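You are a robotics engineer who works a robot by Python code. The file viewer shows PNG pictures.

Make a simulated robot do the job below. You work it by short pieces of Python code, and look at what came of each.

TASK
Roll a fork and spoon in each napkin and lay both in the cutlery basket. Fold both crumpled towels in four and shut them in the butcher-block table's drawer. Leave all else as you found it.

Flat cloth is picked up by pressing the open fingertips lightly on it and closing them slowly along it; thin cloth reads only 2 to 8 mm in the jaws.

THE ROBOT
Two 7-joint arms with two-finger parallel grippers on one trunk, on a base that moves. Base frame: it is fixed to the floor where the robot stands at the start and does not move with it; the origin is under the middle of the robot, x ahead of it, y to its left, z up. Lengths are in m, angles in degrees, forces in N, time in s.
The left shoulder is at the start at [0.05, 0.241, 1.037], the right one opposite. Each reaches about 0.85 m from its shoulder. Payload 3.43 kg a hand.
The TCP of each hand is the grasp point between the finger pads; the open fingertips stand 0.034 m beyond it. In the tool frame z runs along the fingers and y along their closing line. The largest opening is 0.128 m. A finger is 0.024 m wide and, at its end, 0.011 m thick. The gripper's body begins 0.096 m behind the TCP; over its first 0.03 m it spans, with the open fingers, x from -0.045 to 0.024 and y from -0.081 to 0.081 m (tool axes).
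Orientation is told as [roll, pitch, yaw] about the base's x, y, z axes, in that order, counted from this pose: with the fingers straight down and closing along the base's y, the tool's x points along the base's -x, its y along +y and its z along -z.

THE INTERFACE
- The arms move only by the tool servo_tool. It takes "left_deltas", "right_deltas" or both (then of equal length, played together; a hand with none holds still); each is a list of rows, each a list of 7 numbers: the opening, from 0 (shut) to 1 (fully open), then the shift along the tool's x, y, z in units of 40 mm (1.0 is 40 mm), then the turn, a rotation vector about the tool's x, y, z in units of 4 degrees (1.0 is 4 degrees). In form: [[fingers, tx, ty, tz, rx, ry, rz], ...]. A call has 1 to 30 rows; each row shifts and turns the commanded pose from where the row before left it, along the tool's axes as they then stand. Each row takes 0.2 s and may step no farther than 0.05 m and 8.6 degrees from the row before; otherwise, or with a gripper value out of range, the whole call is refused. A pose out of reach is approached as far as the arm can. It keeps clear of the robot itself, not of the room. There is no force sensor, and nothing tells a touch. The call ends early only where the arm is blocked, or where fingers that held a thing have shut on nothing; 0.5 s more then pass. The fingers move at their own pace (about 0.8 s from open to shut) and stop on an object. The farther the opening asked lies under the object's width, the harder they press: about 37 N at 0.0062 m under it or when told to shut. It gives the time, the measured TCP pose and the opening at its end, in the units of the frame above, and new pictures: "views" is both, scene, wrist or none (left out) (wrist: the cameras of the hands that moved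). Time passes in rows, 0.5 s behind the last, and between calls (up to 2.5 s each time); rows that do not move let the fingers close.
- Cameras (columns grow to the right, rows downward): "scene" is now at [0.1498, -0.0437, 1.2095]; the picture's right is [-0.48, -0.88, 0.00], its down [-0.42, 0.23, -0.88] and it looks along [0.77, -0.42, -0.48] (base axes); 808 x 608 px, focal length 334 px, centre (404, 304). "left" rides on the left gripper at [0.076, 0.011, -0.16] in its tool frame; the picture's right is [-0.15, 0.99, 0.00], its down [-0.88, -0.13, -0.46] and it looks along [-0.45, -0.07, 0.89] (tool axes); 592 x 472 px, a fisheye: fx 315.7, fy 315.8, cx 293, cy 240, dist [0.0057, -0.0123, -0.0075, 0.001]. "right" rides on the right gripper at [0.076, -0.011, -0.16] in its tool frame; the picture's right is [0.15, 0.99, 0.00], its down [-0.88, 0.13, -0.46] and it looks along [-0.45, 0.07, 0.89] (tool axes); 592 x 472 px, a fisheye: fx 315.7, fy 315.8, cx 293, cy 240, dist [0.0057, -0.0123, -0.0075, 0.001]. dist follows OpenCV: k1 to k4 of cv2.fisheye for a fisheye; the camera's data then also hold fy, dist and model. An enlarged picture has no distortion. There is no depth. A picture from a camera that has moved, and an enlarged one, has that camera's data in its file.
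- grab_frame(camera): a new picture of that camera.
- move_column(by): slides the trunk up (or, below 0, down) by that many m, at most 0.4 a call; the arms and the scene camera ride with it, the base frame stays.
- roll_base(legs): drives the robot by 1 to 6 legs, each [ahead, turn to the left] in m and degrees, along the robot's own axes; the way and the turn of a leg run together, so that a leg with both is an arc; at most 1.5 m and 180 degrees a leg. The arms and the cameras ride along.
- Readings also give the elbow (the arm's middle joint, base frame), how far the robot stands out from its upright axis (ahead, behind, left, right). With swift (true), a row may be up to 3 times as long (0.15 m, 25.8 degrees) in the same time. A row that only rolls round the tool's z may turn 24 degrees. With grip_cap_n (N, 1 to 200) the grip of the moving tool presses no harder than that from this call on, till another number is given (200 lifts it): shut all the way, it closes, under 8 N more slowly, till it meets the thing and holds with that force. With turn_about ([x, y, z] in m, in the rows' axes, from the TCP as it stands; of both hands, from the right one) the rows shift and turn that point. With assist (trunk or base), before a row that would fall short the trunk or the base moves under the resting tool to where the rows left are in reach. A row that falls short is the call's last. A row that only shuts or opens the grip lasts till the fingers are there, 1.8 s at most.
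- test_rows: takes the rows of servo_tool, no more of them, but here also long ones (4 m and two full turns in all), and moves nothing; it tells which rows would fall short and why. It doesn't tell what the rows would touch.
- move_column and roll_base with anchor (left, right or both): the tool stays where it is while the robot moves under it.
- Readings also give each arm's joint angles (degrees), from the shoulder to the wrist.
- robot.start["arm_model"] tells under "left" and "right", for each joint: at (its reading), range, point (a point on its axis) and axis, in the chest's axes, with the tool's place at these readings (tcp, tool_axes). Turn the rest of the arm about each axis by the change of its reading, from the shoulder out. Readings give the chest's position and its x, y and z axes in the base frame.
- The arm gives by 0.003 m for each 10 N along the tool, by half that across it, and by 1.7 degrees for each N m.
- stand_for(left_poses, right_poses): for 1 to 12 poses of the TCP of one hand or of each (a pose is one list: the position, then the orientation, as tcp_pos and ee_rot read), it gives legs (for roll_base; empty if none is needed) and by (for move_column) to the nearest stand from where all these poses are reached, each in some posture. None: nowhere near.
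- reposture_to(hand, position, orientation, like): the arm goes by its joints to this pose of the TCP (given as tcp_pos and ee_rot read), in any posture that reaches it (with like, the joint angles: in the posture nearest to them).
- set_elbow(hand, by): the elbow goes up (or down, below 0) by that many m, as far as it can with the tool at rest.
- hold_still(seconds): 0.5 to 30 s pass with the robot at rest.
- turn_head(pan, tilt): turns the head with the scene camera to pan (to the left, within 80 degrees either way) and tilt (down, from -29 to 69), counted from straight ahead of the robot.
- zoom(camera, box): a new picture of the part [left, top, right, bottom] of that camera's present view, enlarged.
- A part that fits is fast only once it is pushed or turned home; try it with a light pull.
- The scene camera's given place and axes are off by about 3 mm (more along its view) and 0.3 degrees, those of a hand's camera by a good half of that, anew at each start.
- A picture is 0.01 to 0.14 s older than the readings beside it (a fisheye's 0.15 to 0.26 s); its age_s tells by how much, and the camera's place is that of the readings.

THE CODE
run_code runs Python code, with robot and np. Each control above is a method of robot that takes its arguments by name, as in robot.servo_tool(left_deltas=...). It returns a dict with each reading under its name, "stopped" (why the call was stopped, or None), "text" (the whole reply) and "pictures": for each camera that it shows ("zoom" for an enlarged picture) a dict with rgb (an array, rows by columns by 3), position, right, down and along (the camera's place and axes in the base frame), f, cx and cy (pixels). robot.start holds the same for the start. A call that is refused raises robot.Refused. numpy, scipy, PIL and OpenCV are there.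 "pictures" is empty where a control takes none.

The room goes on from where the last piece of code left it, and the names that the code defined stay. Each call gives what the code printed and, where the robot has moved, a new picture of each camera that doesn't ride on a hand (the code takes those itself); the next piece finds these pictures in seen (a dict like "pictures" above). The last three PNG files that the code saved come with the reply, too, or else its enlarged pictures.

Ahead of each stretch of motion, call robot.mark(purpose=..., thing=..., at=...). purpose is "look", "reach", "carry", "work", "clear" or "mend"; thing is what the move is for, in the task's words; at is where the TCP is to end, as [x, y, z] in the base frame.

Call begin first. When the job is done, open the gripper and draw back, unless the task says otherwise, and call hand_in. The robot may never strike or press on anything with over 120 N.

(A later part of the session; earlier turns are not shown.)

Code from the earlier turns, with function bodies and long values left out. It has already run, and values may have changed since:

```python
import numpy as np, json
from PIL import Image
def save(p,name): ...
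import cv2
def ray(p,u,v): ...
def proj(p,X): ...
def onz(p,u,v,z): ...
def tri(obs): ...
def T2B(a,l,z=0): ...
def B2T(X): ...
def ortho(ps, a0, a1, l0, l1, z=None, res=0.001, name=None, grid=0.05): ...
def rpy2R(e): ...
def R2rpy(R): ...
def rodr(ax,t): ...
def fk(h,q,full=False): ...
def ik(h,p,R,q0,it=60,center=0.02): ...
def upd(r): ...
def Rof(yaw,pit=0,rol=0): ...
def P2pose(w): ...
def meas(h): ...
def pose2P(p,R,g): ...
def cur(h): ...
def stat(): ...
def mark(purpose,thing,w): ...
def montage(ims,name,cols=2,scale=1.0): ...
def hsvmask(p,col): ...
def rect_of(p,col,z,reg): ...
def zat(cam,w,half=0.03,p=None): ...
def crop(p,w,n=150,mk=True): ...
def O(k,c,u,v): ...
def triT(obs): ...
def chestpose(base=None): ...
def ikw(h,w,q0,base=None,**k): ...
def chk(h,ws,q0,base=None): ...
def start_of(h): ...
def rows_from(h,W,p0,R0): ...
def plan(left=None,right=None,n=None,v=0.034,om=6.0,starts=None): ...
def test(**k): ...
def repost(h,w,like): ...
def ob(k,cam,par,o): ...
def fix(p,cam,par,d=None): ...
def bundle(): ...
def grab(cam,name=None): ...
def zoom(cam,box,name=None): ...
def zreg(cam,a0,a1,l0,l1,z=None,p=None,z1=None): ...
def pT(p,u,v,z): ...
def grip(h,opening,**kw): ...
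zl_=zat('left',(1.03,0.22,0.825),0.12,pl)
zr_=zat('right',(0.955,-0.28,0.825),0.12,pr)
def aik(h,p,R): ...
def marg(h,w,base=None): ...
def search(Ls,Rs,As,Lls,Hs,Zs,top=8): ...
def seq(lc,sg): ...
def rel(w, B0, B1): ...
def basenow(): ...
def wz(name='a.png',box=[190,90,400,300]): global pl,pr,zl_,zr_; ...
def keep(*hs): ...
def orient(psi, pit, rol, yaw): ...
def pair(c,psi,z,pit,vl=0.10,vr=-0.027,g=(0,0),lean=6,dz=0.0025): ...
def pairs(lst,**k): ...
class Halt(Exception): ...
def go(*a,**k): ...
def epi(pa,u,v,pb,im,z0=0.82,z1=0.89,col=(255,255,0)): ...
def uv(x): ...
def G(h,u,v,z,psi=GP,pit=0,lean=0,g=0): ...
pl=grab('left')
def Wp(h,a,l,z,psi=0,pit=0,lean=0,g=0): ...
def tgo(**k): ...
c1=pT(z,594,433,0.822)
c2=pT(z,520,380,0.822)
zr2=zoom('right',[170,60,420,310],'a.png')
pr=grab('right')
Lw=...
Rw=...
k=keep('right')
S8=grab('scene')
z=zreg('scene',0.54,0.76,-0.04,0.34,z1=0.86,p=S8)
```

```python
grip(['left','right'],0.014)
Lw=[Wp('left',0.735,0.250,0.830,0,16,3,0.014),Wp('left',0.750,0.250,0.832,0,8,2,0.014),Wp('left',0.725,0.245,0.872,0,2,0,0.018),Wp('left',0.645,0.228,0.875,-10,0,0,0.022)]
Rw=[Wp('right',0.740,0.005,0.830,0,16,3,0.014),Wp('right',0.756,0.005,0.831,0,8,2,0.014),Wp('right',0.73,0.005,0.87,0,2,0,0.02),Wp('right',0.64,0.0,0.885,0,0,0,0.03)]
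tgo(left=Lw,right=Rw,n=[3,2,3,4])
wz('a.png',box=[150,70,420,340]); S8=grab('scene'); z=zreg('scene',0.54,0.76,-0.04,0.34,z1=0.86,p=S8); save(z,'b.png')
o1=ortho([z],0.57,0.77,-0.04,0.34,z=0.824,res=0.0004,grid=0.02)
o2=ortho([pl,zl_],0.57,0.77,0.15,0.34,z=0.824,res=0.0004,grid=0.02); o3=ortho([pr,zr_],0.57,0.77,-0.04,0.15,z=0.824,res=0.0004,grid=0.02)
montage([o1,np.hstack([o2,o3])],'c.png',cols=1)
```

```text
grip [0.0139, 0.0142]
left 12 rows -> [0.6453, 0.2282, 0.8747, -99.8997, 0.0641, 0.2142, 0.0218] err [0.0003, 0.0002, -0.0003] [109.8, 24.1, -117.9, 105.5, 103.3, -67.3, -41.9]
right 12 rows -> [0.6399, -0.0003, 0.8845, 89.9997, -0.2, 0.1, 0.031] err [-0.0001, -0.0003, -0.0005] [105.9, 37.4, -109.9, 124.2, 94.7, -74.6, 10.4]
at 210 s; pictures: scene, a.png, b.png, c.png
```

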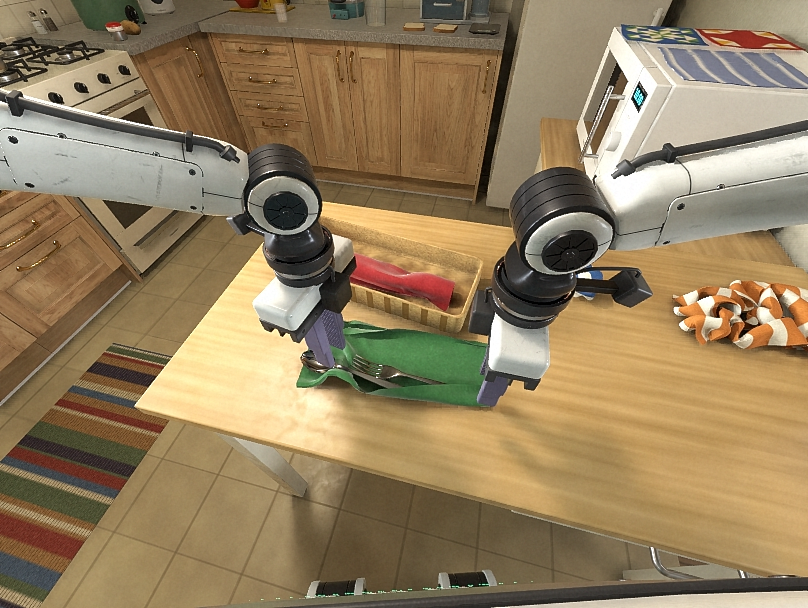

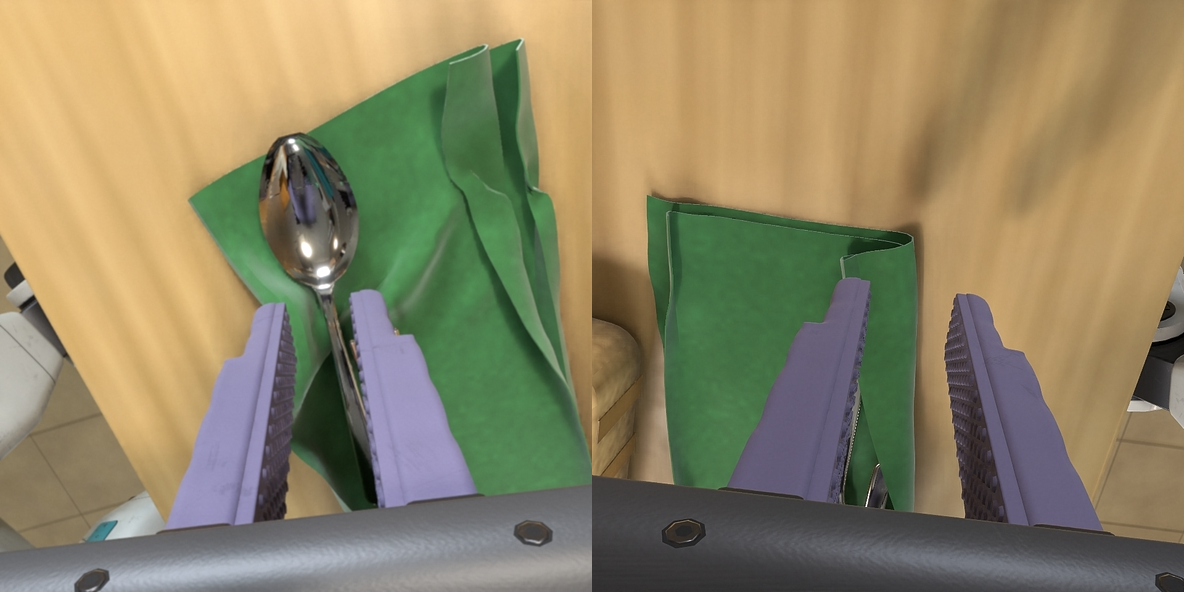

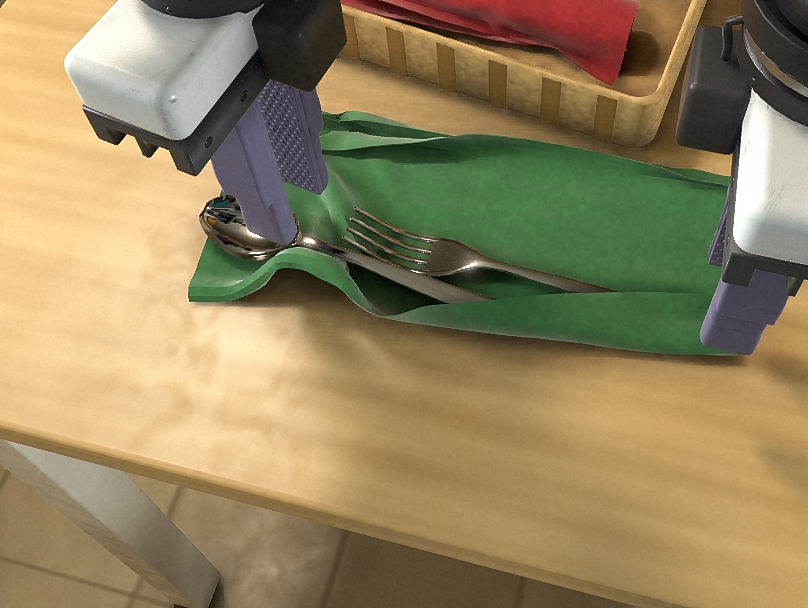

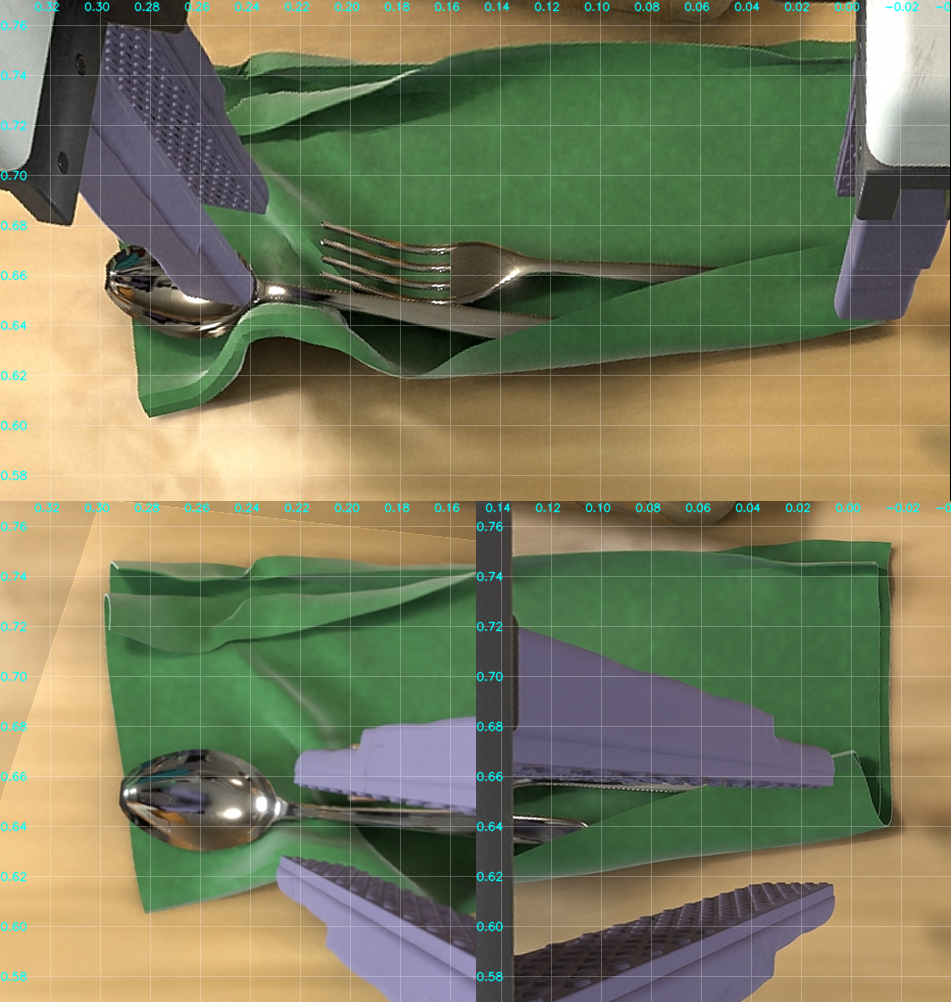

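```python
b1=pT(zl_,260,205,0.837);b2=pT(zl_,358,215,0.837);t_=pT(zl_,293,133,0.837);n_=pT(zl_,324,290,0.837);print(b1,b2,t_,n_)
print('fork',pT(z,356,208,0.841),pT(z,343,237,0.841),pT(z,432,238,0.825),pT(z,426,272,0.825),pT(z,482,260,0.835))
c=(t_+n_)/2
mark('mend','spoon',[c[0],c[1],0.832,-95,0,0])
tgo(left=[Wp('left',c[0],c[1],0.852,-5,0,0,0.05),Wp('left',c[0],c[1],0.8315,-5,0,0,0.05)],n=[3,3])
grip('left',0,grip_cap_n=12)
pl=grab('left'); zoom('left',[200,90,390,280],'a.png')
```

```text
[0.6349 0.2723 0.837 ] [0.6703 0.2564 0.837 ] [0.6558 0.2927 0.837 ] [0.648  0.2314 0.837 ]
fork [0.6711 0.2051 0.841 ] [0.6517 0.2061 0.841 ] [0.6711 0.1612 0.825 ] [0.6496 0.1586 0.825 ] [0.6588 0.1285 0.835 ]
left 6 rows -> [0.6518, 0.2627, 0.8314, -95.1004, 0.1174, -0.1903, 0.0499] err [-0.0001, 0.0006, -0.0001] [105.5, 27.2, -122.1, 103.2, 99.2, -63.0, -41.6]
grip [0.0391]
at 213 s; pictures: scene, a.png
```

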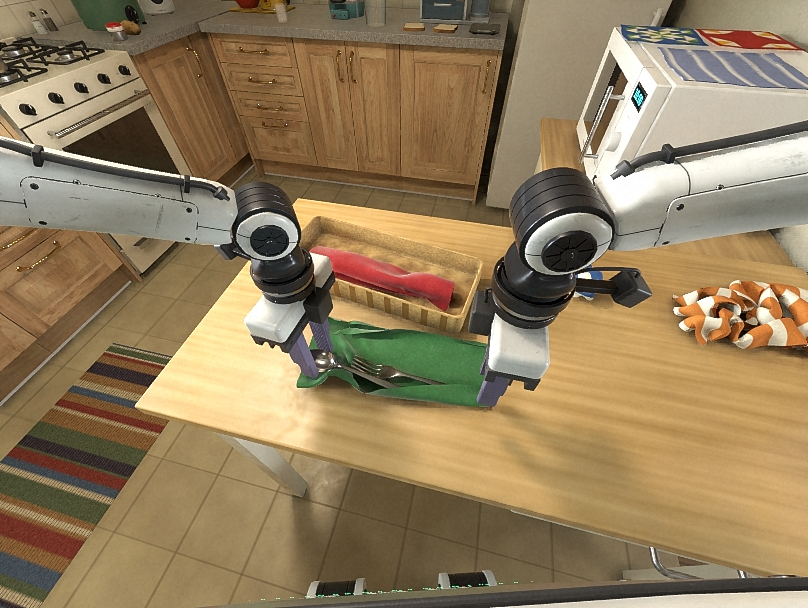

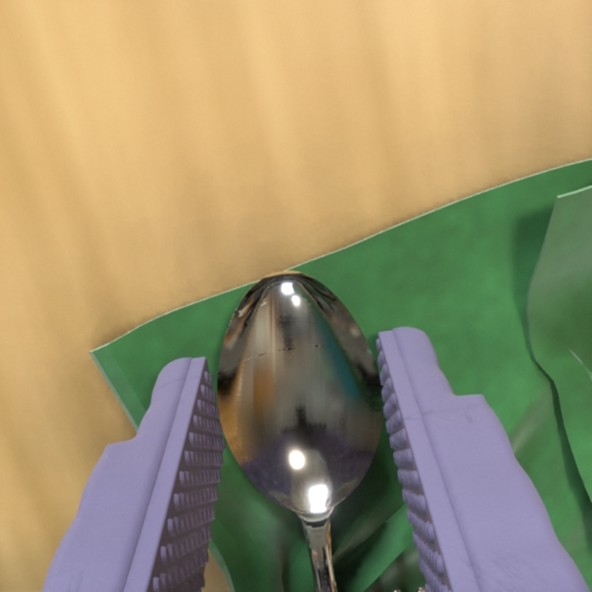

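```python
Lw=[Wp('left',0.653,0.260,0.857,-5,0,-8,0),Wp('left',0.658,0.21,0.858,-4,0,-8,0),Wp('left',0.661,0.169,0.852,-3,0,-5,0),Wp('left',0.661,0.167,0.8365,-3,0,-1,0)]
Rw=[Wp('right',0.645,-0.008,0.885,2,0,4,0.03),Wp('right',0.652,-0.012,0.883,4,4,8,0.028),Wp('right',0.658,-0.012,0.880,6,8,10,0.026),Wp('right',0.662,-0.010,0.876,8,12,10,0.024)]
tgo(left=Lw,right=Rw,n=[3,3,3,3])
wz('a.png',box=[150,40,420,310]); S8=grab('scene'); z=zreg('scene',0.54,0.76,-0.04,0.34,z1=0.86,p=S8); save(z,'b.png')
```

```text
left 12 rows -> [0.6607, 0.1673, 0.8364, -93.003, -0.1679, 1.293, 0.0391] err [-0.0003, 0.0003, -0.0001] [103.8, 11.6, -117.6, 97.8, 100.5, -65.3, -28.6]
right 12 rows -> [0.6617, -0.01, 0.8765, 98.096, 13.2071, 8.2337, 0.025] err [-0.0003, -0.0, 0.0005] [99.2, 46.9, -107.2, 112.8, 106.7, -72.2, -20.0]
at 216 s; pictures: scene, a.png, b.png
```

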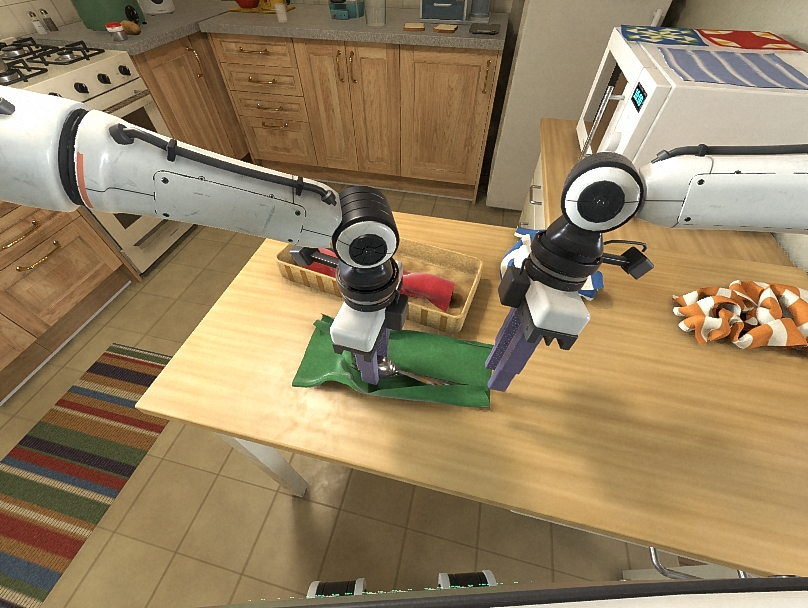

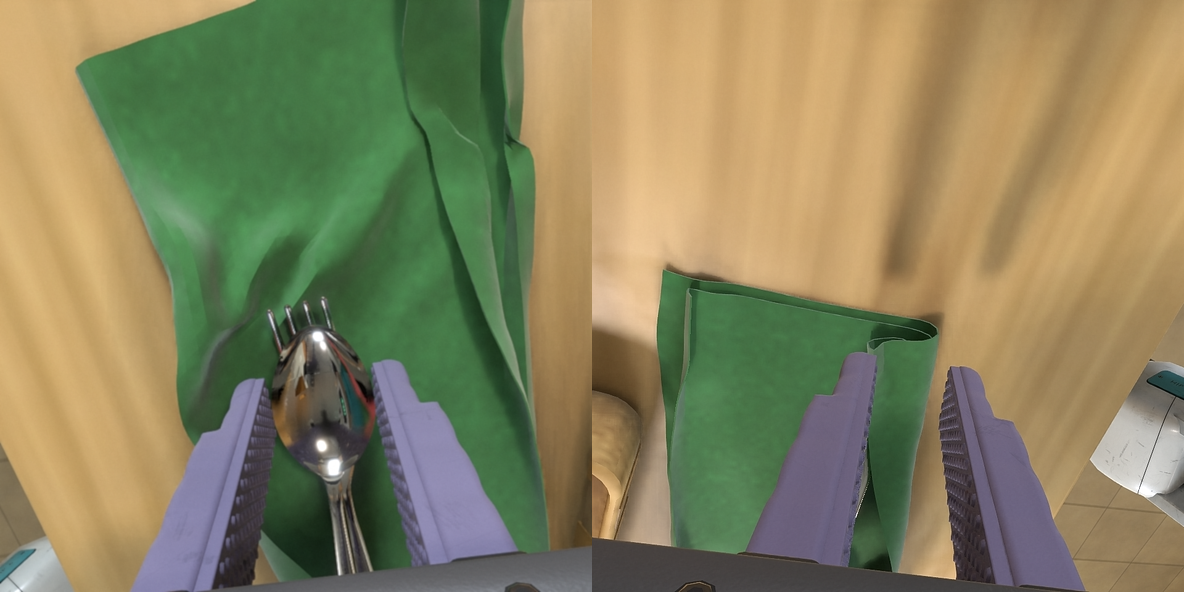

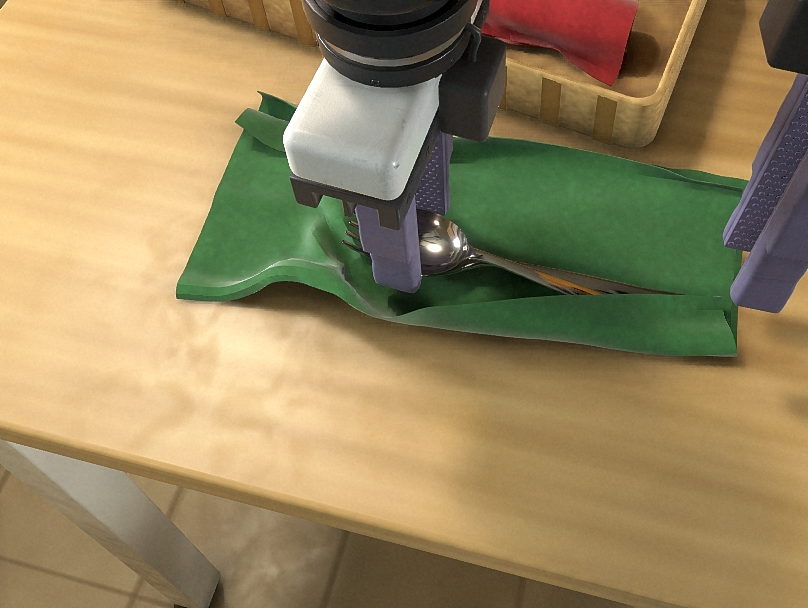

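```python
grip('left',0.05,grip_cap_n=200)
tgo(left=[Wp('left',0.658,0.172,0.868,-3,0,0,0.05),Wp('left',0.63,0.235,0.872,2,-2,0,0.036),Wp('left',0.611,0.268,0.85,8,-3,0,0.03)],n=[3,3,3])
wz('a.png',box=[150,40,420,310]); S8=grab('scene'); z=zreg('scene',0.54,0.76,-0.04,0.34,z1=0.86,p=S8)
zz_=zreg('scene',0.61,0.70,-0.03,0.17,z1=0.85,p=S8); zr2=zoom('right',[200,150,400,350])
montage([z,zz_],'b.png'); save(zr2,'c.png')
```

```text
grip [0.05]
left 9 rows -> [0.611, 0.2678, 0.85, -82.0991, -2.6028, 0.1593, 0.029] err [0.0, -0.0002, 0.0] [110.6, 33.3, -123.5, 116.6, 94.0, -62.2, -20.5]
at 220 s; pictures: scene, a.png, b.png, c.png
```

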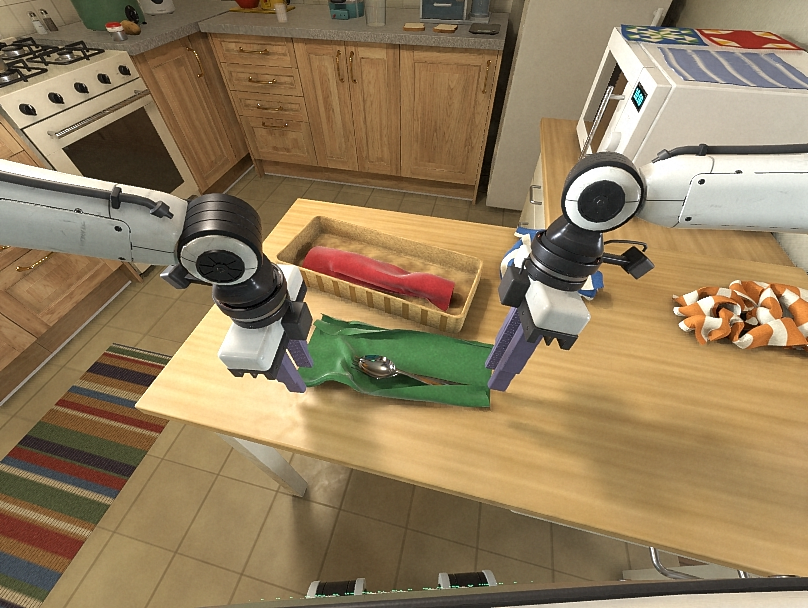

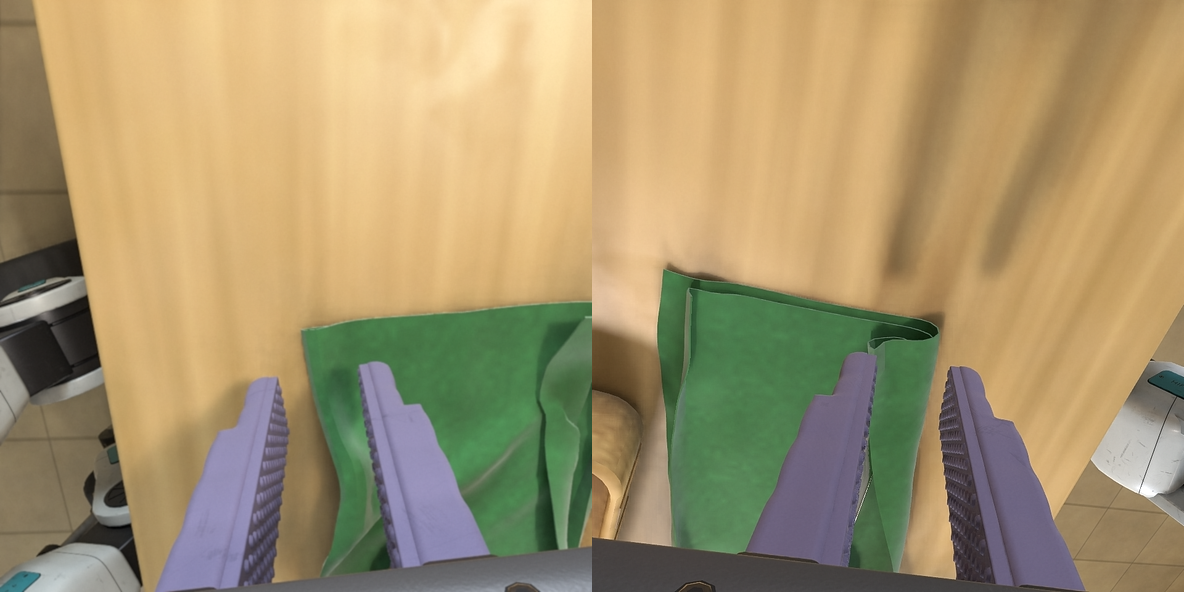

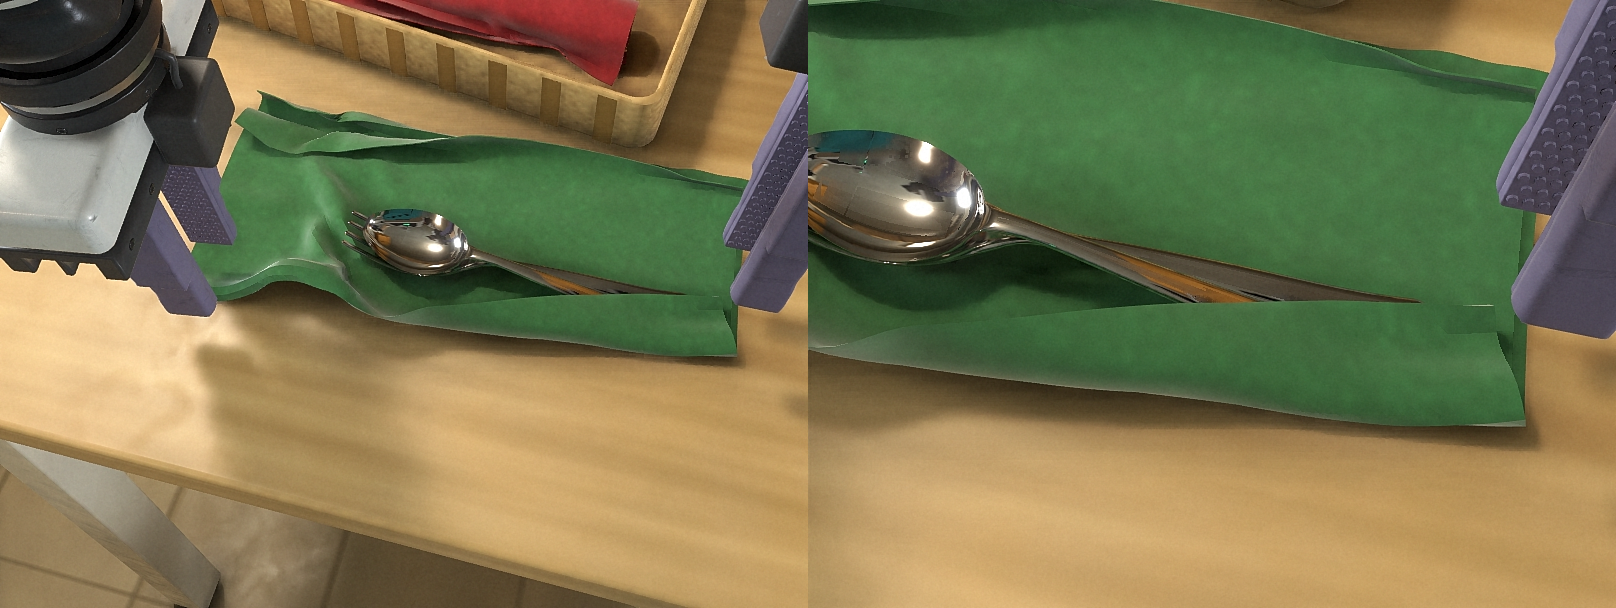

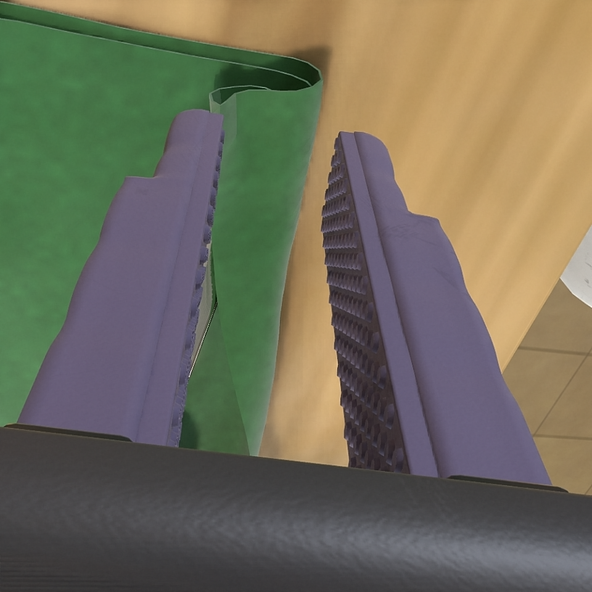

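```python
print('corner',triT([(zz_,687,305),(zr2,213,97)]),'left corner',pT(zl_,302,330,0.823),pT(zl_,318,415,0.825))
im=zr2['rgb'].copy(); P_=[(600,303),(500,300),(420,301),(300,309),(150,322)]
for (u,v) in P_: epi(zz_,u,v,zr2,im,0.82,0.86)
Image.fromarray(cv2.resize(im[50:480,100:400],None,fx=2.2,fy=2.2)).save('a.png')
for (u,v) in P_: print((u,v),[pT(zz_,u,v,zz)[:2].tolist() for zz in(0.835,0.845)])
print('near fold',[pT(zz_,u,v,0.828)[:2].tolist() for u,v in[(715,426),(450,405),(200,372)]])
```

```text
corner ([0.6695, -0.0033, 0.8305], [0.0008, 0.0008]) left corner [0.6051 0.2893 0.823 ] [0.6112 0.2521 0.825 ]
(600, 303) [[0.6629, 0.0206], [0.6575, 0.0215]]
(500, 300) [[0.6576, 0.0468], [0.6524, 0.0471]]
(420, 301) [[0.6524, 0.0676], [0.6473, 0.0675]]
(300, 309) [[0.6427, 0.0985], [0.6378, 0.0977]]
(150, 322) [[0.6299, 0.1366], [0.6252, 0.135]]
near fold [[0.6387, -0.0129], [0.6285, 0.0551], [0.6223, 0.1211]]
at 220 s; pictures: a.png
```

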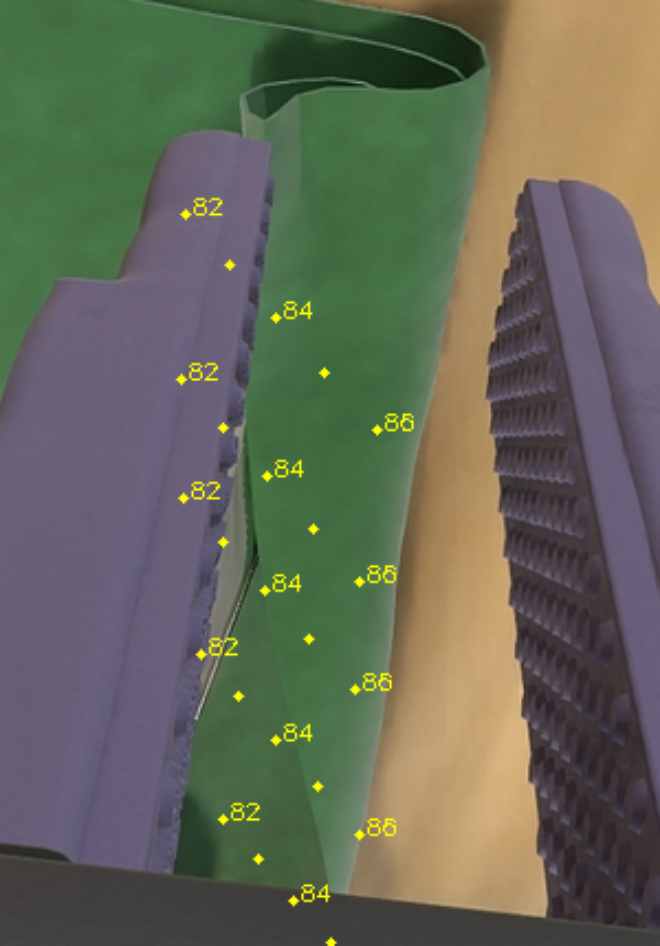

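```python
import inspect
stat()
```

```text
left [0.611, 0.2678, 0.85, -82.0991, -2.6028, 0.1593, 0.029] [110.6, 33.3, -123.5, 116.6, 94.0, -62.2, -20.5]
right [0.6619, -0.0101, 0.8765, 97.9832, 13.093, 8.2704, 0.025] [99.2, 46.9, -107.2, 112.9, 106.7, -72.2, -19.9]
base [0.265 0.023] 16.4 chest z 1.1683 t 219.5 out [0.47, 0.28, 0.47, 0.52]
at 220 s; pictures: none, as the robot has not moved
```

```python
ps=grab('scene'); save(ps,'s.png')
z1=zreg('scene',0.56,0.84,-0.08,0.36)
save(z1,'z.png')
pl=grab('left'); pr=grab('right')
montage([pl['rgb'],pr['rgb']],'w.png',2)
```

```text
at 220 s; pictures: s.png, z.png, w.png
```

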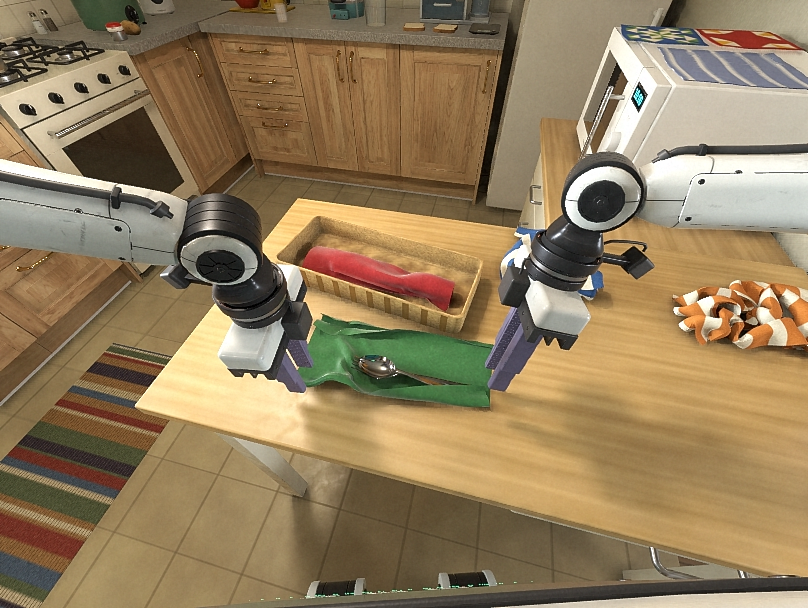

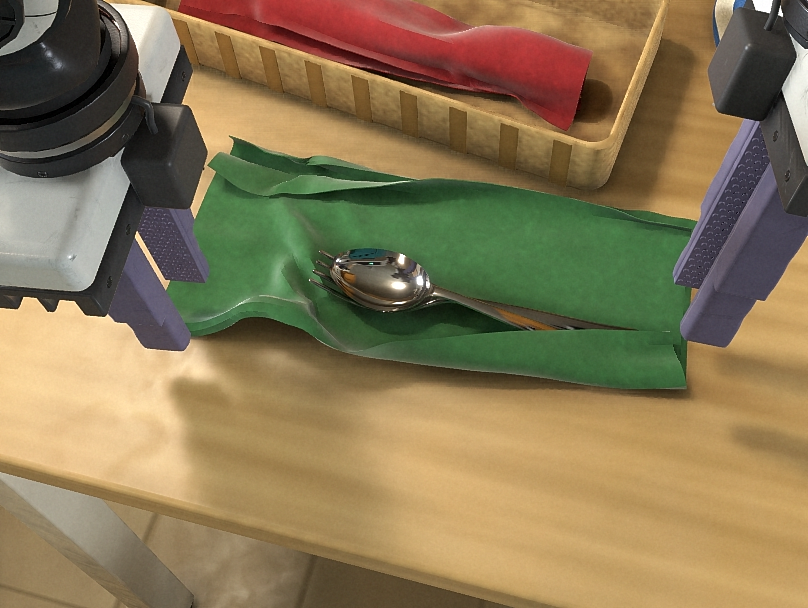

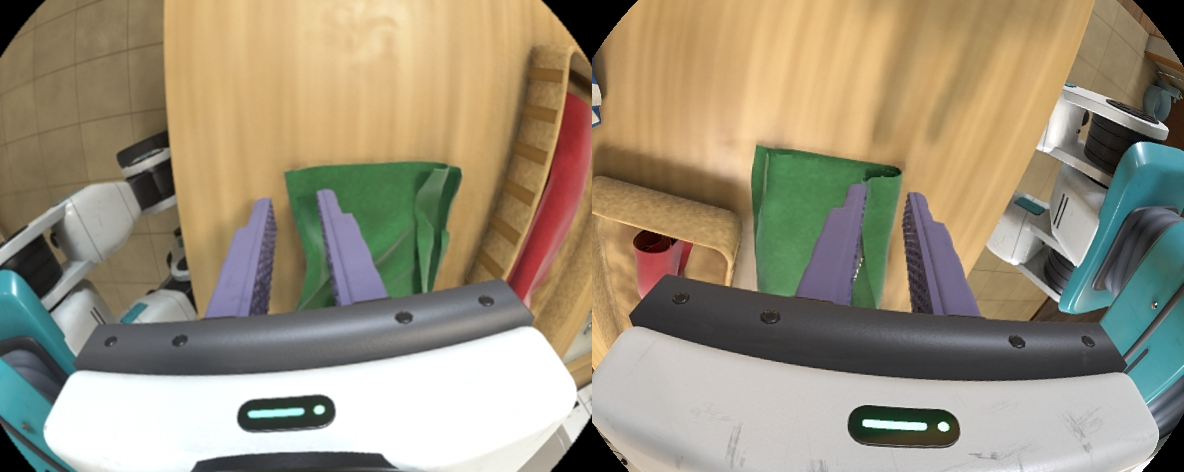

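```python
ortho([z1],0.58,0.80,-0.05,0.33,z=0.822,res=0.0004,name='o.png',grid=0.02)
wz('a.png')
```

```text
at 220 s; pictures: o.png, a.png
```

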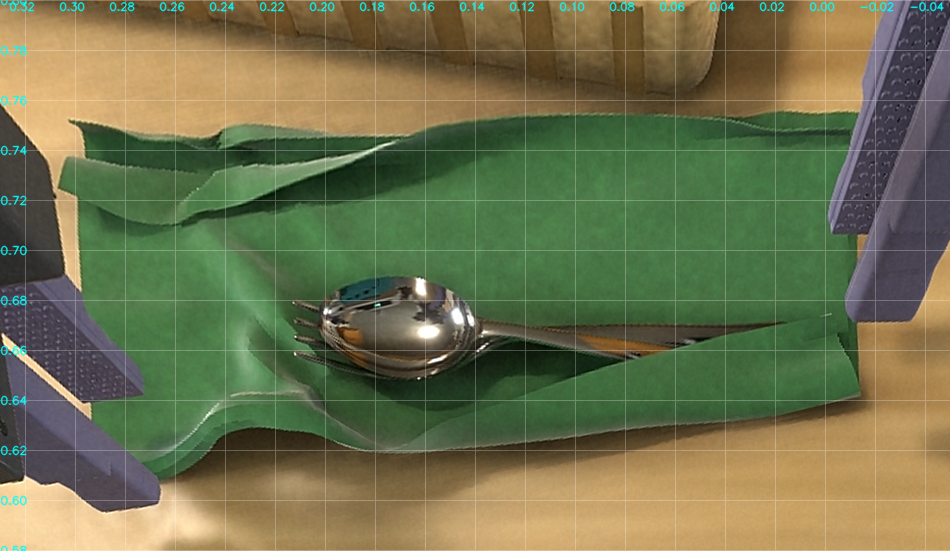

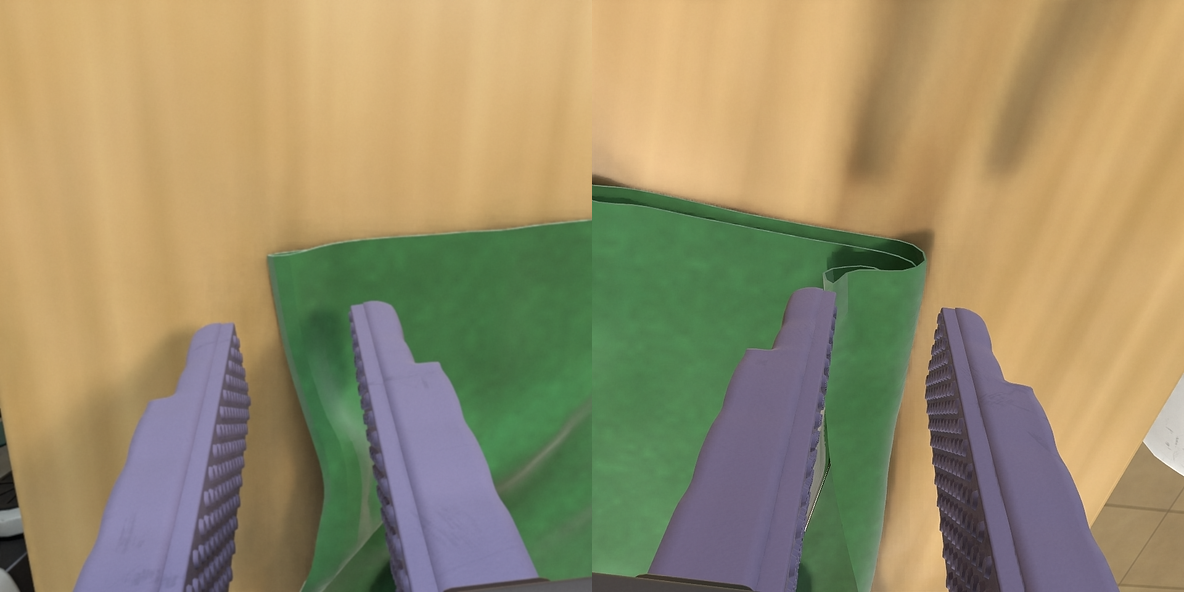

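```python
p0=robot.start['pictures']['scene']
from PIL import Image
Image.fromarray(p0['rgb']).resize((1212,912)).save('p0.png')
import os,glob
print(sorted(glob.glob('*.png'),key=os.path.getmtime)[-40:])
print({h:[(j['at'],j['range']) for j in robot.start['arm_model'][h]['joints']] if 'joints' in robot.start['arm_model'][h] else robot.start['arm_model'][h] for h in ['left']})
```

```text
['l.png', 'r.png', 'b.png', 'c.png', 's.png', 'z.png', 'w.png', 'o.png', 'a.png', 'p0.png']
{'left': {'at': [125.05, 7.47, -97.93, 73.96, 124.18, -96.89, 66.17], 'range': [[-66.0, 170.0], [-23.0, 147.0], [-147.0, 147.0], [2.0, 144.0], [-164.0, 164.0], [-115.0, 115.0], [-172.0, 172.0]], 'point': [[0.05, 0.1767, 0.0], [0.05, 0.2411, 0.0], [0.1255, 0.2532, 0.053], [0.3053, 0.2618, 0.1757], [0.3585, 0.1826, 0.1984], [0.4404, -0.0027, 0.2228], [0.4404, -0.0026, 0.1678]], 'axis': [[0.0, -1.0, 0.0], [-0.5742, 0.0, 0.8187], [-0.8117, -0.1299, -0.5694], [0.5541, 0.1369, -0.8212], [-0.4017, 0.9079, -0.1197], [-0.9145, -0.4047, -0.0002], [-0.0001, -0.0002, 1.0]], 'slides': [False, False, False, False, False, False, False], 'tcp': [0.4405, -0.0026, -0.0132], 'tool_axes': [[-1.0, -0.0007, -0.0001], [-0.0007, 1.0, 0.0002], [0.0001, 0.0002, -1.0]]}}
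at 220 s; pictures: p0.png
```

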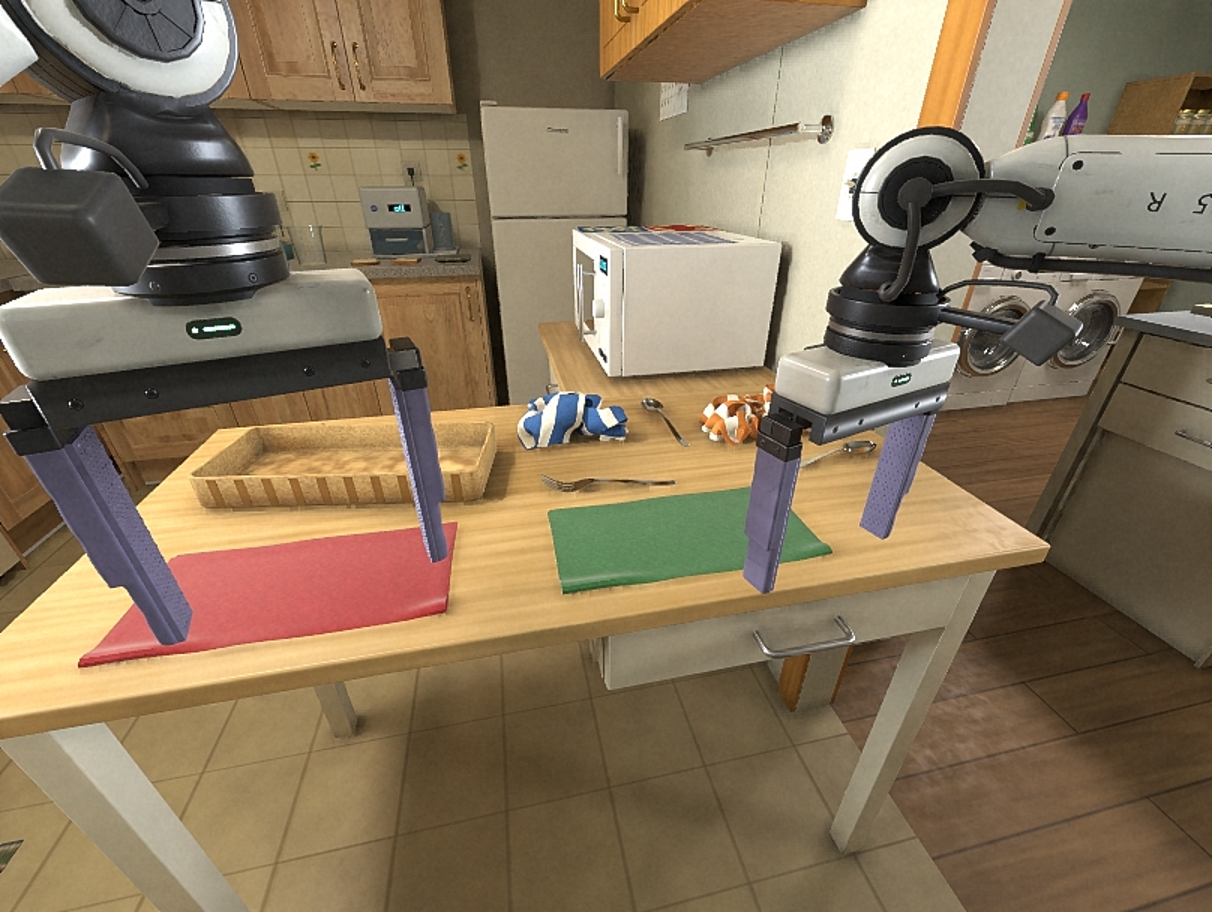

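```python
wR=Wp('right',0.630,0.113,0.856,8,0,6,0.022)
mark('mend','green napkin',wR)
tgo(right=[Wp('right',0.645,0.06,0.872,8,5,8,0.022),wR])
wz('a.png')
z1=zreg('scene',0.58,0.76,0.02,0.32); save(z1,'z.png')
```

```text
right 5 rows -> [0.6304, 0.1136, 0.8557, 97.783, 1.2053, 5.8917, 0.022] err [0.0004, 0.0006, -0.0003] [99.6, 20.1, -108.5, 110.7, 92.9, -66.8, 7.3]
at 221 s; pictures: scene, a.png, z.png
```

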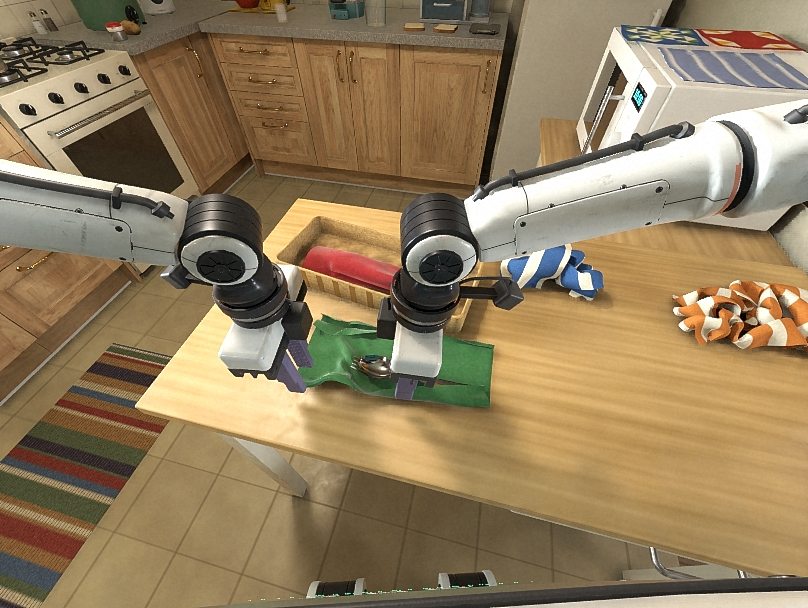

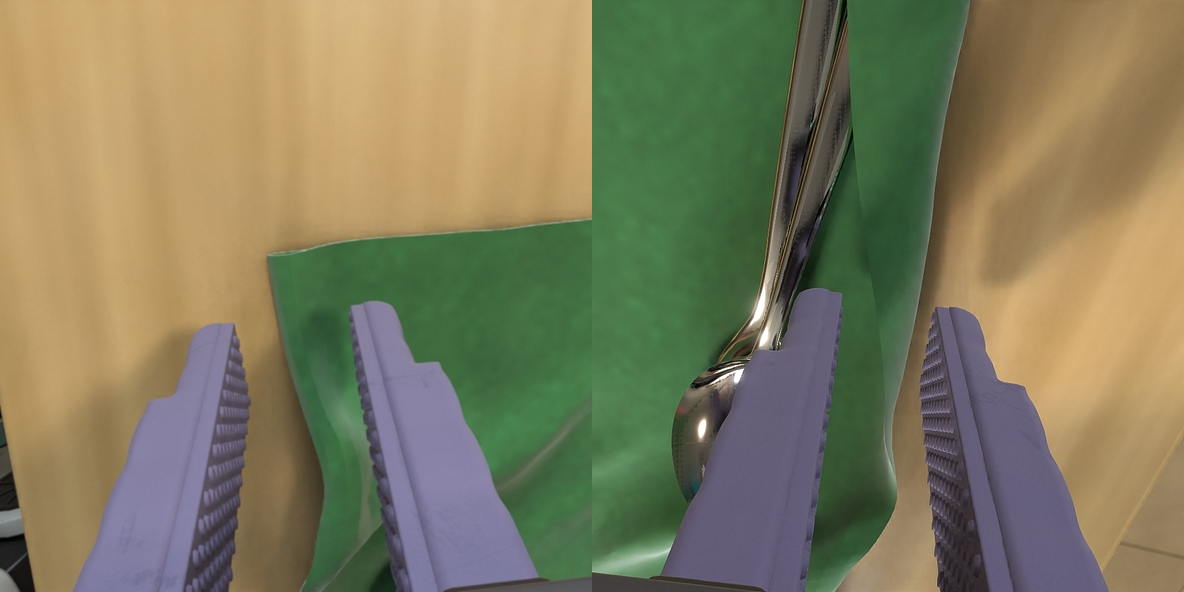

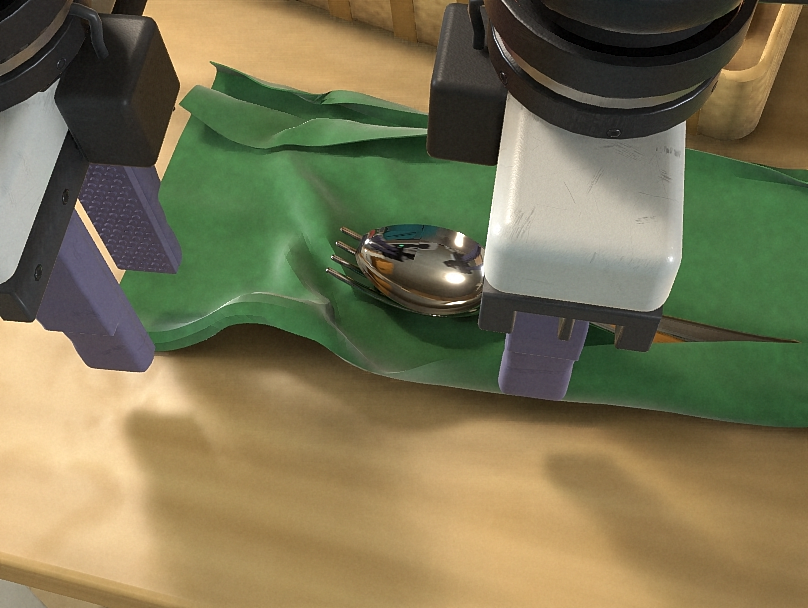

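```python
wL=Wp('left',0.611,0.268,0.8195,8,-3,0,0.030); wR=Wp('right',0.630,0.113,0.831,8,0,6,0.022)
mark('mend','green napkin',wL)
go(left=[wL],right=[wR],n=4)
go(left=[Wp('left',0.619,0.269,0.8186,8,-2,0,0.0)],right=[Wp('right',0.628,0.113,0.831,8,0,6,0.0)],n=7,starts=keep())
grip(['left','right'],0)
wz('a.png')
z1=zreg('scene',0.58,0.76,0.02,0.32); save(z1,'z.png')
```

```text
Traceback (most recent call last):
  File "code100", line 3, in <module>
    go(left=[wL],right=[wR],n=4)
    ~~^^^^^^^^^^^^^^^^^^^^^^^^^^
  File "code70", line 5, in go
    r=_go(*a,**k)
  File "code17", line 47, in go
    P=plan(left,right,n,v,om,starts); N=len(next(iter(P.values()))[0])
  File "code17", line 27, in plan
    if n is not None and n[k]: m=max(n[k],1)
                         ~^^^
TypeError: 'int' object is not subscriptable
at 221 s; pictures: none, as the robot has not moved
```

```python
go(left=[wL],right=[wR],n=[4])
go(left=[Wp('left',0.619,0.269,0.8186,8,-2,0,0.0)],right=[Wp('right',0.628,0.113,0.831,8,0,6,0.0)],n=[7],starts=keep())
grip(['left','right'],0)
wz('a.png')
z1=zreg('scene',0.58,0.76,0.02,0.32); save(z1,'z.png')
```

```text
left 4 rows -> [0.6112, 0.2682, 0.8213, -82.1055, -2.9853, 0.3132, 0.029] err [0.0002, 0.0002, 0.0018] [106.9, 32.2, -125.3, 115.7, 89.2, -59.5, -18.4]
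right 4 rows -> [0.6299, 0.113, 0.8311, 98.4367, 0.7949, 6.049, 0.022] err [-0.0001, 0.0, 0.0001] [97.7, 19.4, -111.4, 110.4, 89.4, -63.8, 7.9]
left 7 rows -> [0.619, 0.2686, 0.8213, -82.1109, -2.3635, 0.4287, 0.0022] err [0.0, -0.0004, 0.0027] [106.3, 31.4, -124.7, 113.2, 90.9, -60.2, -20.5]
right 7 rows -> [0.6278, 0.1122, 0.8317, 98.4274, 0.7102, 6.1626, 0.002] err [-0.0002, -0.0008, 0.0007] [97.8, 19.5, -111.4, 111.0, 89.1, -63.8, 8.4]
grip [0.0022, 0.002]
at 224 s; pictures: scene, a.png, z.png
```

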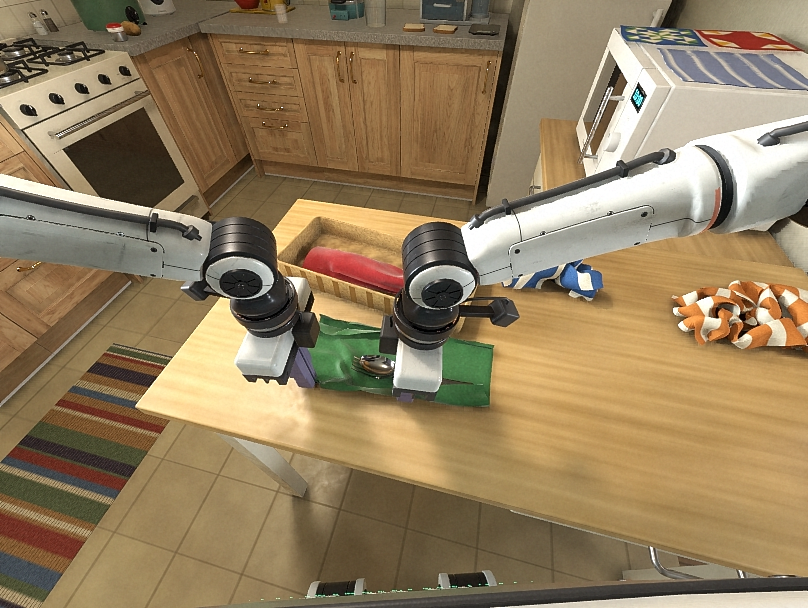

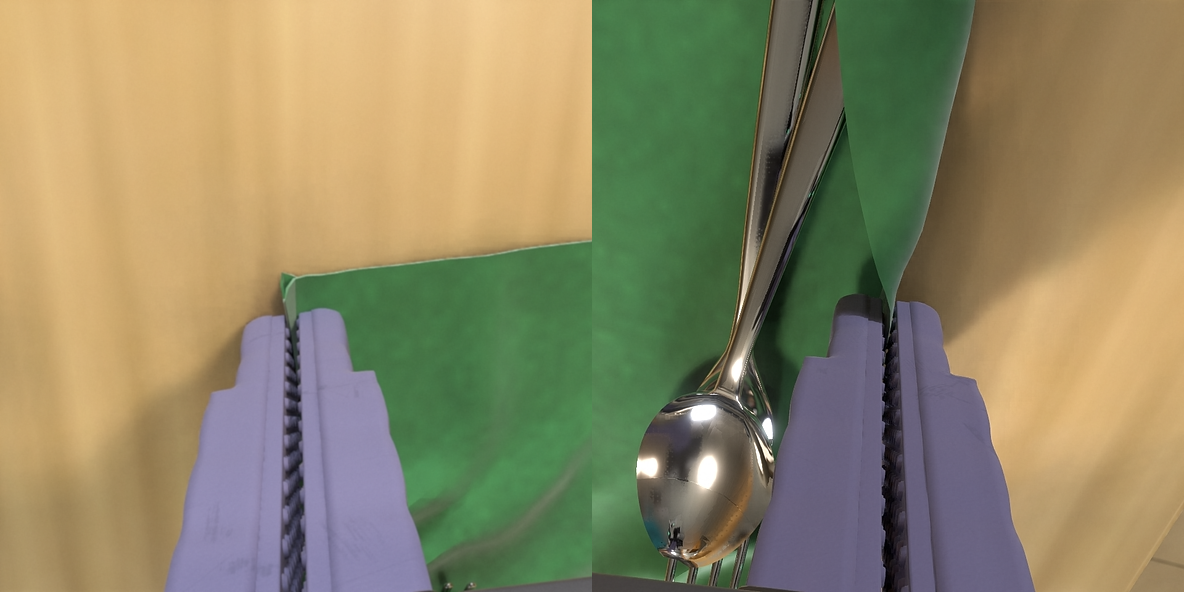

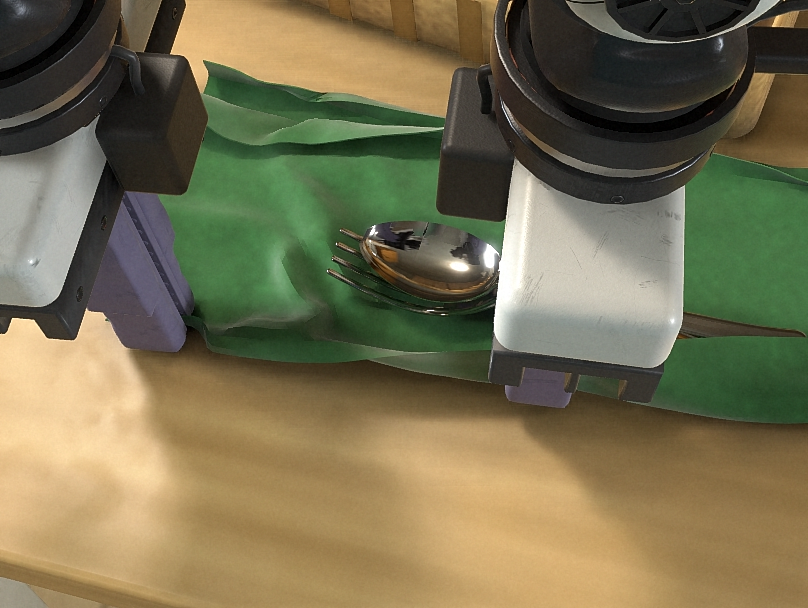

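```python
Ls=[Wp('left',0.628,0.273,0.846,5,5,0),Wp('left',0.652,0.275,0.852,2,18,0),Wp('left',0.674,0.275,0.843,0,30,0)]
Rs=[Wp('right',0.632,0.112,0.848,6,6,6),Wp('right',0.652,0.112,0.854,3,18,6),Wp('right',0.674,0.112,0.848,0,30,6)]
mark('mend','green napkin',Ls[-1])
tgo(left=Ls,right=Rs,n=[3,3,4],starts=keep())
wz('a.png',[150,70,440,320])
z1=zreg('scene',0.58,0.78,-0.04,0.32); save(z1,'z.png')
```

```text
left 10 rows -> [0.6736, 0.2753, 0.8425, -89.9506, 29.6, 0.0869, 0.0022] err [-0.0004, 0.0003, -0.0005] [92.1, 6.9, -117.4, 51.4, 121.2, -97.7, -66.9]
right 10 rows -> [0.6742, 0.1121, 0.848, 90.2385, 29.5806, 6.0762, 0.002] err [0.0002, 0.0001, -0.0] [87.1, 18.5, -102.1, 73.0, 121.4, -82.1, -23.3]
at 227 s; pictures: scene, a.png, z.png
```

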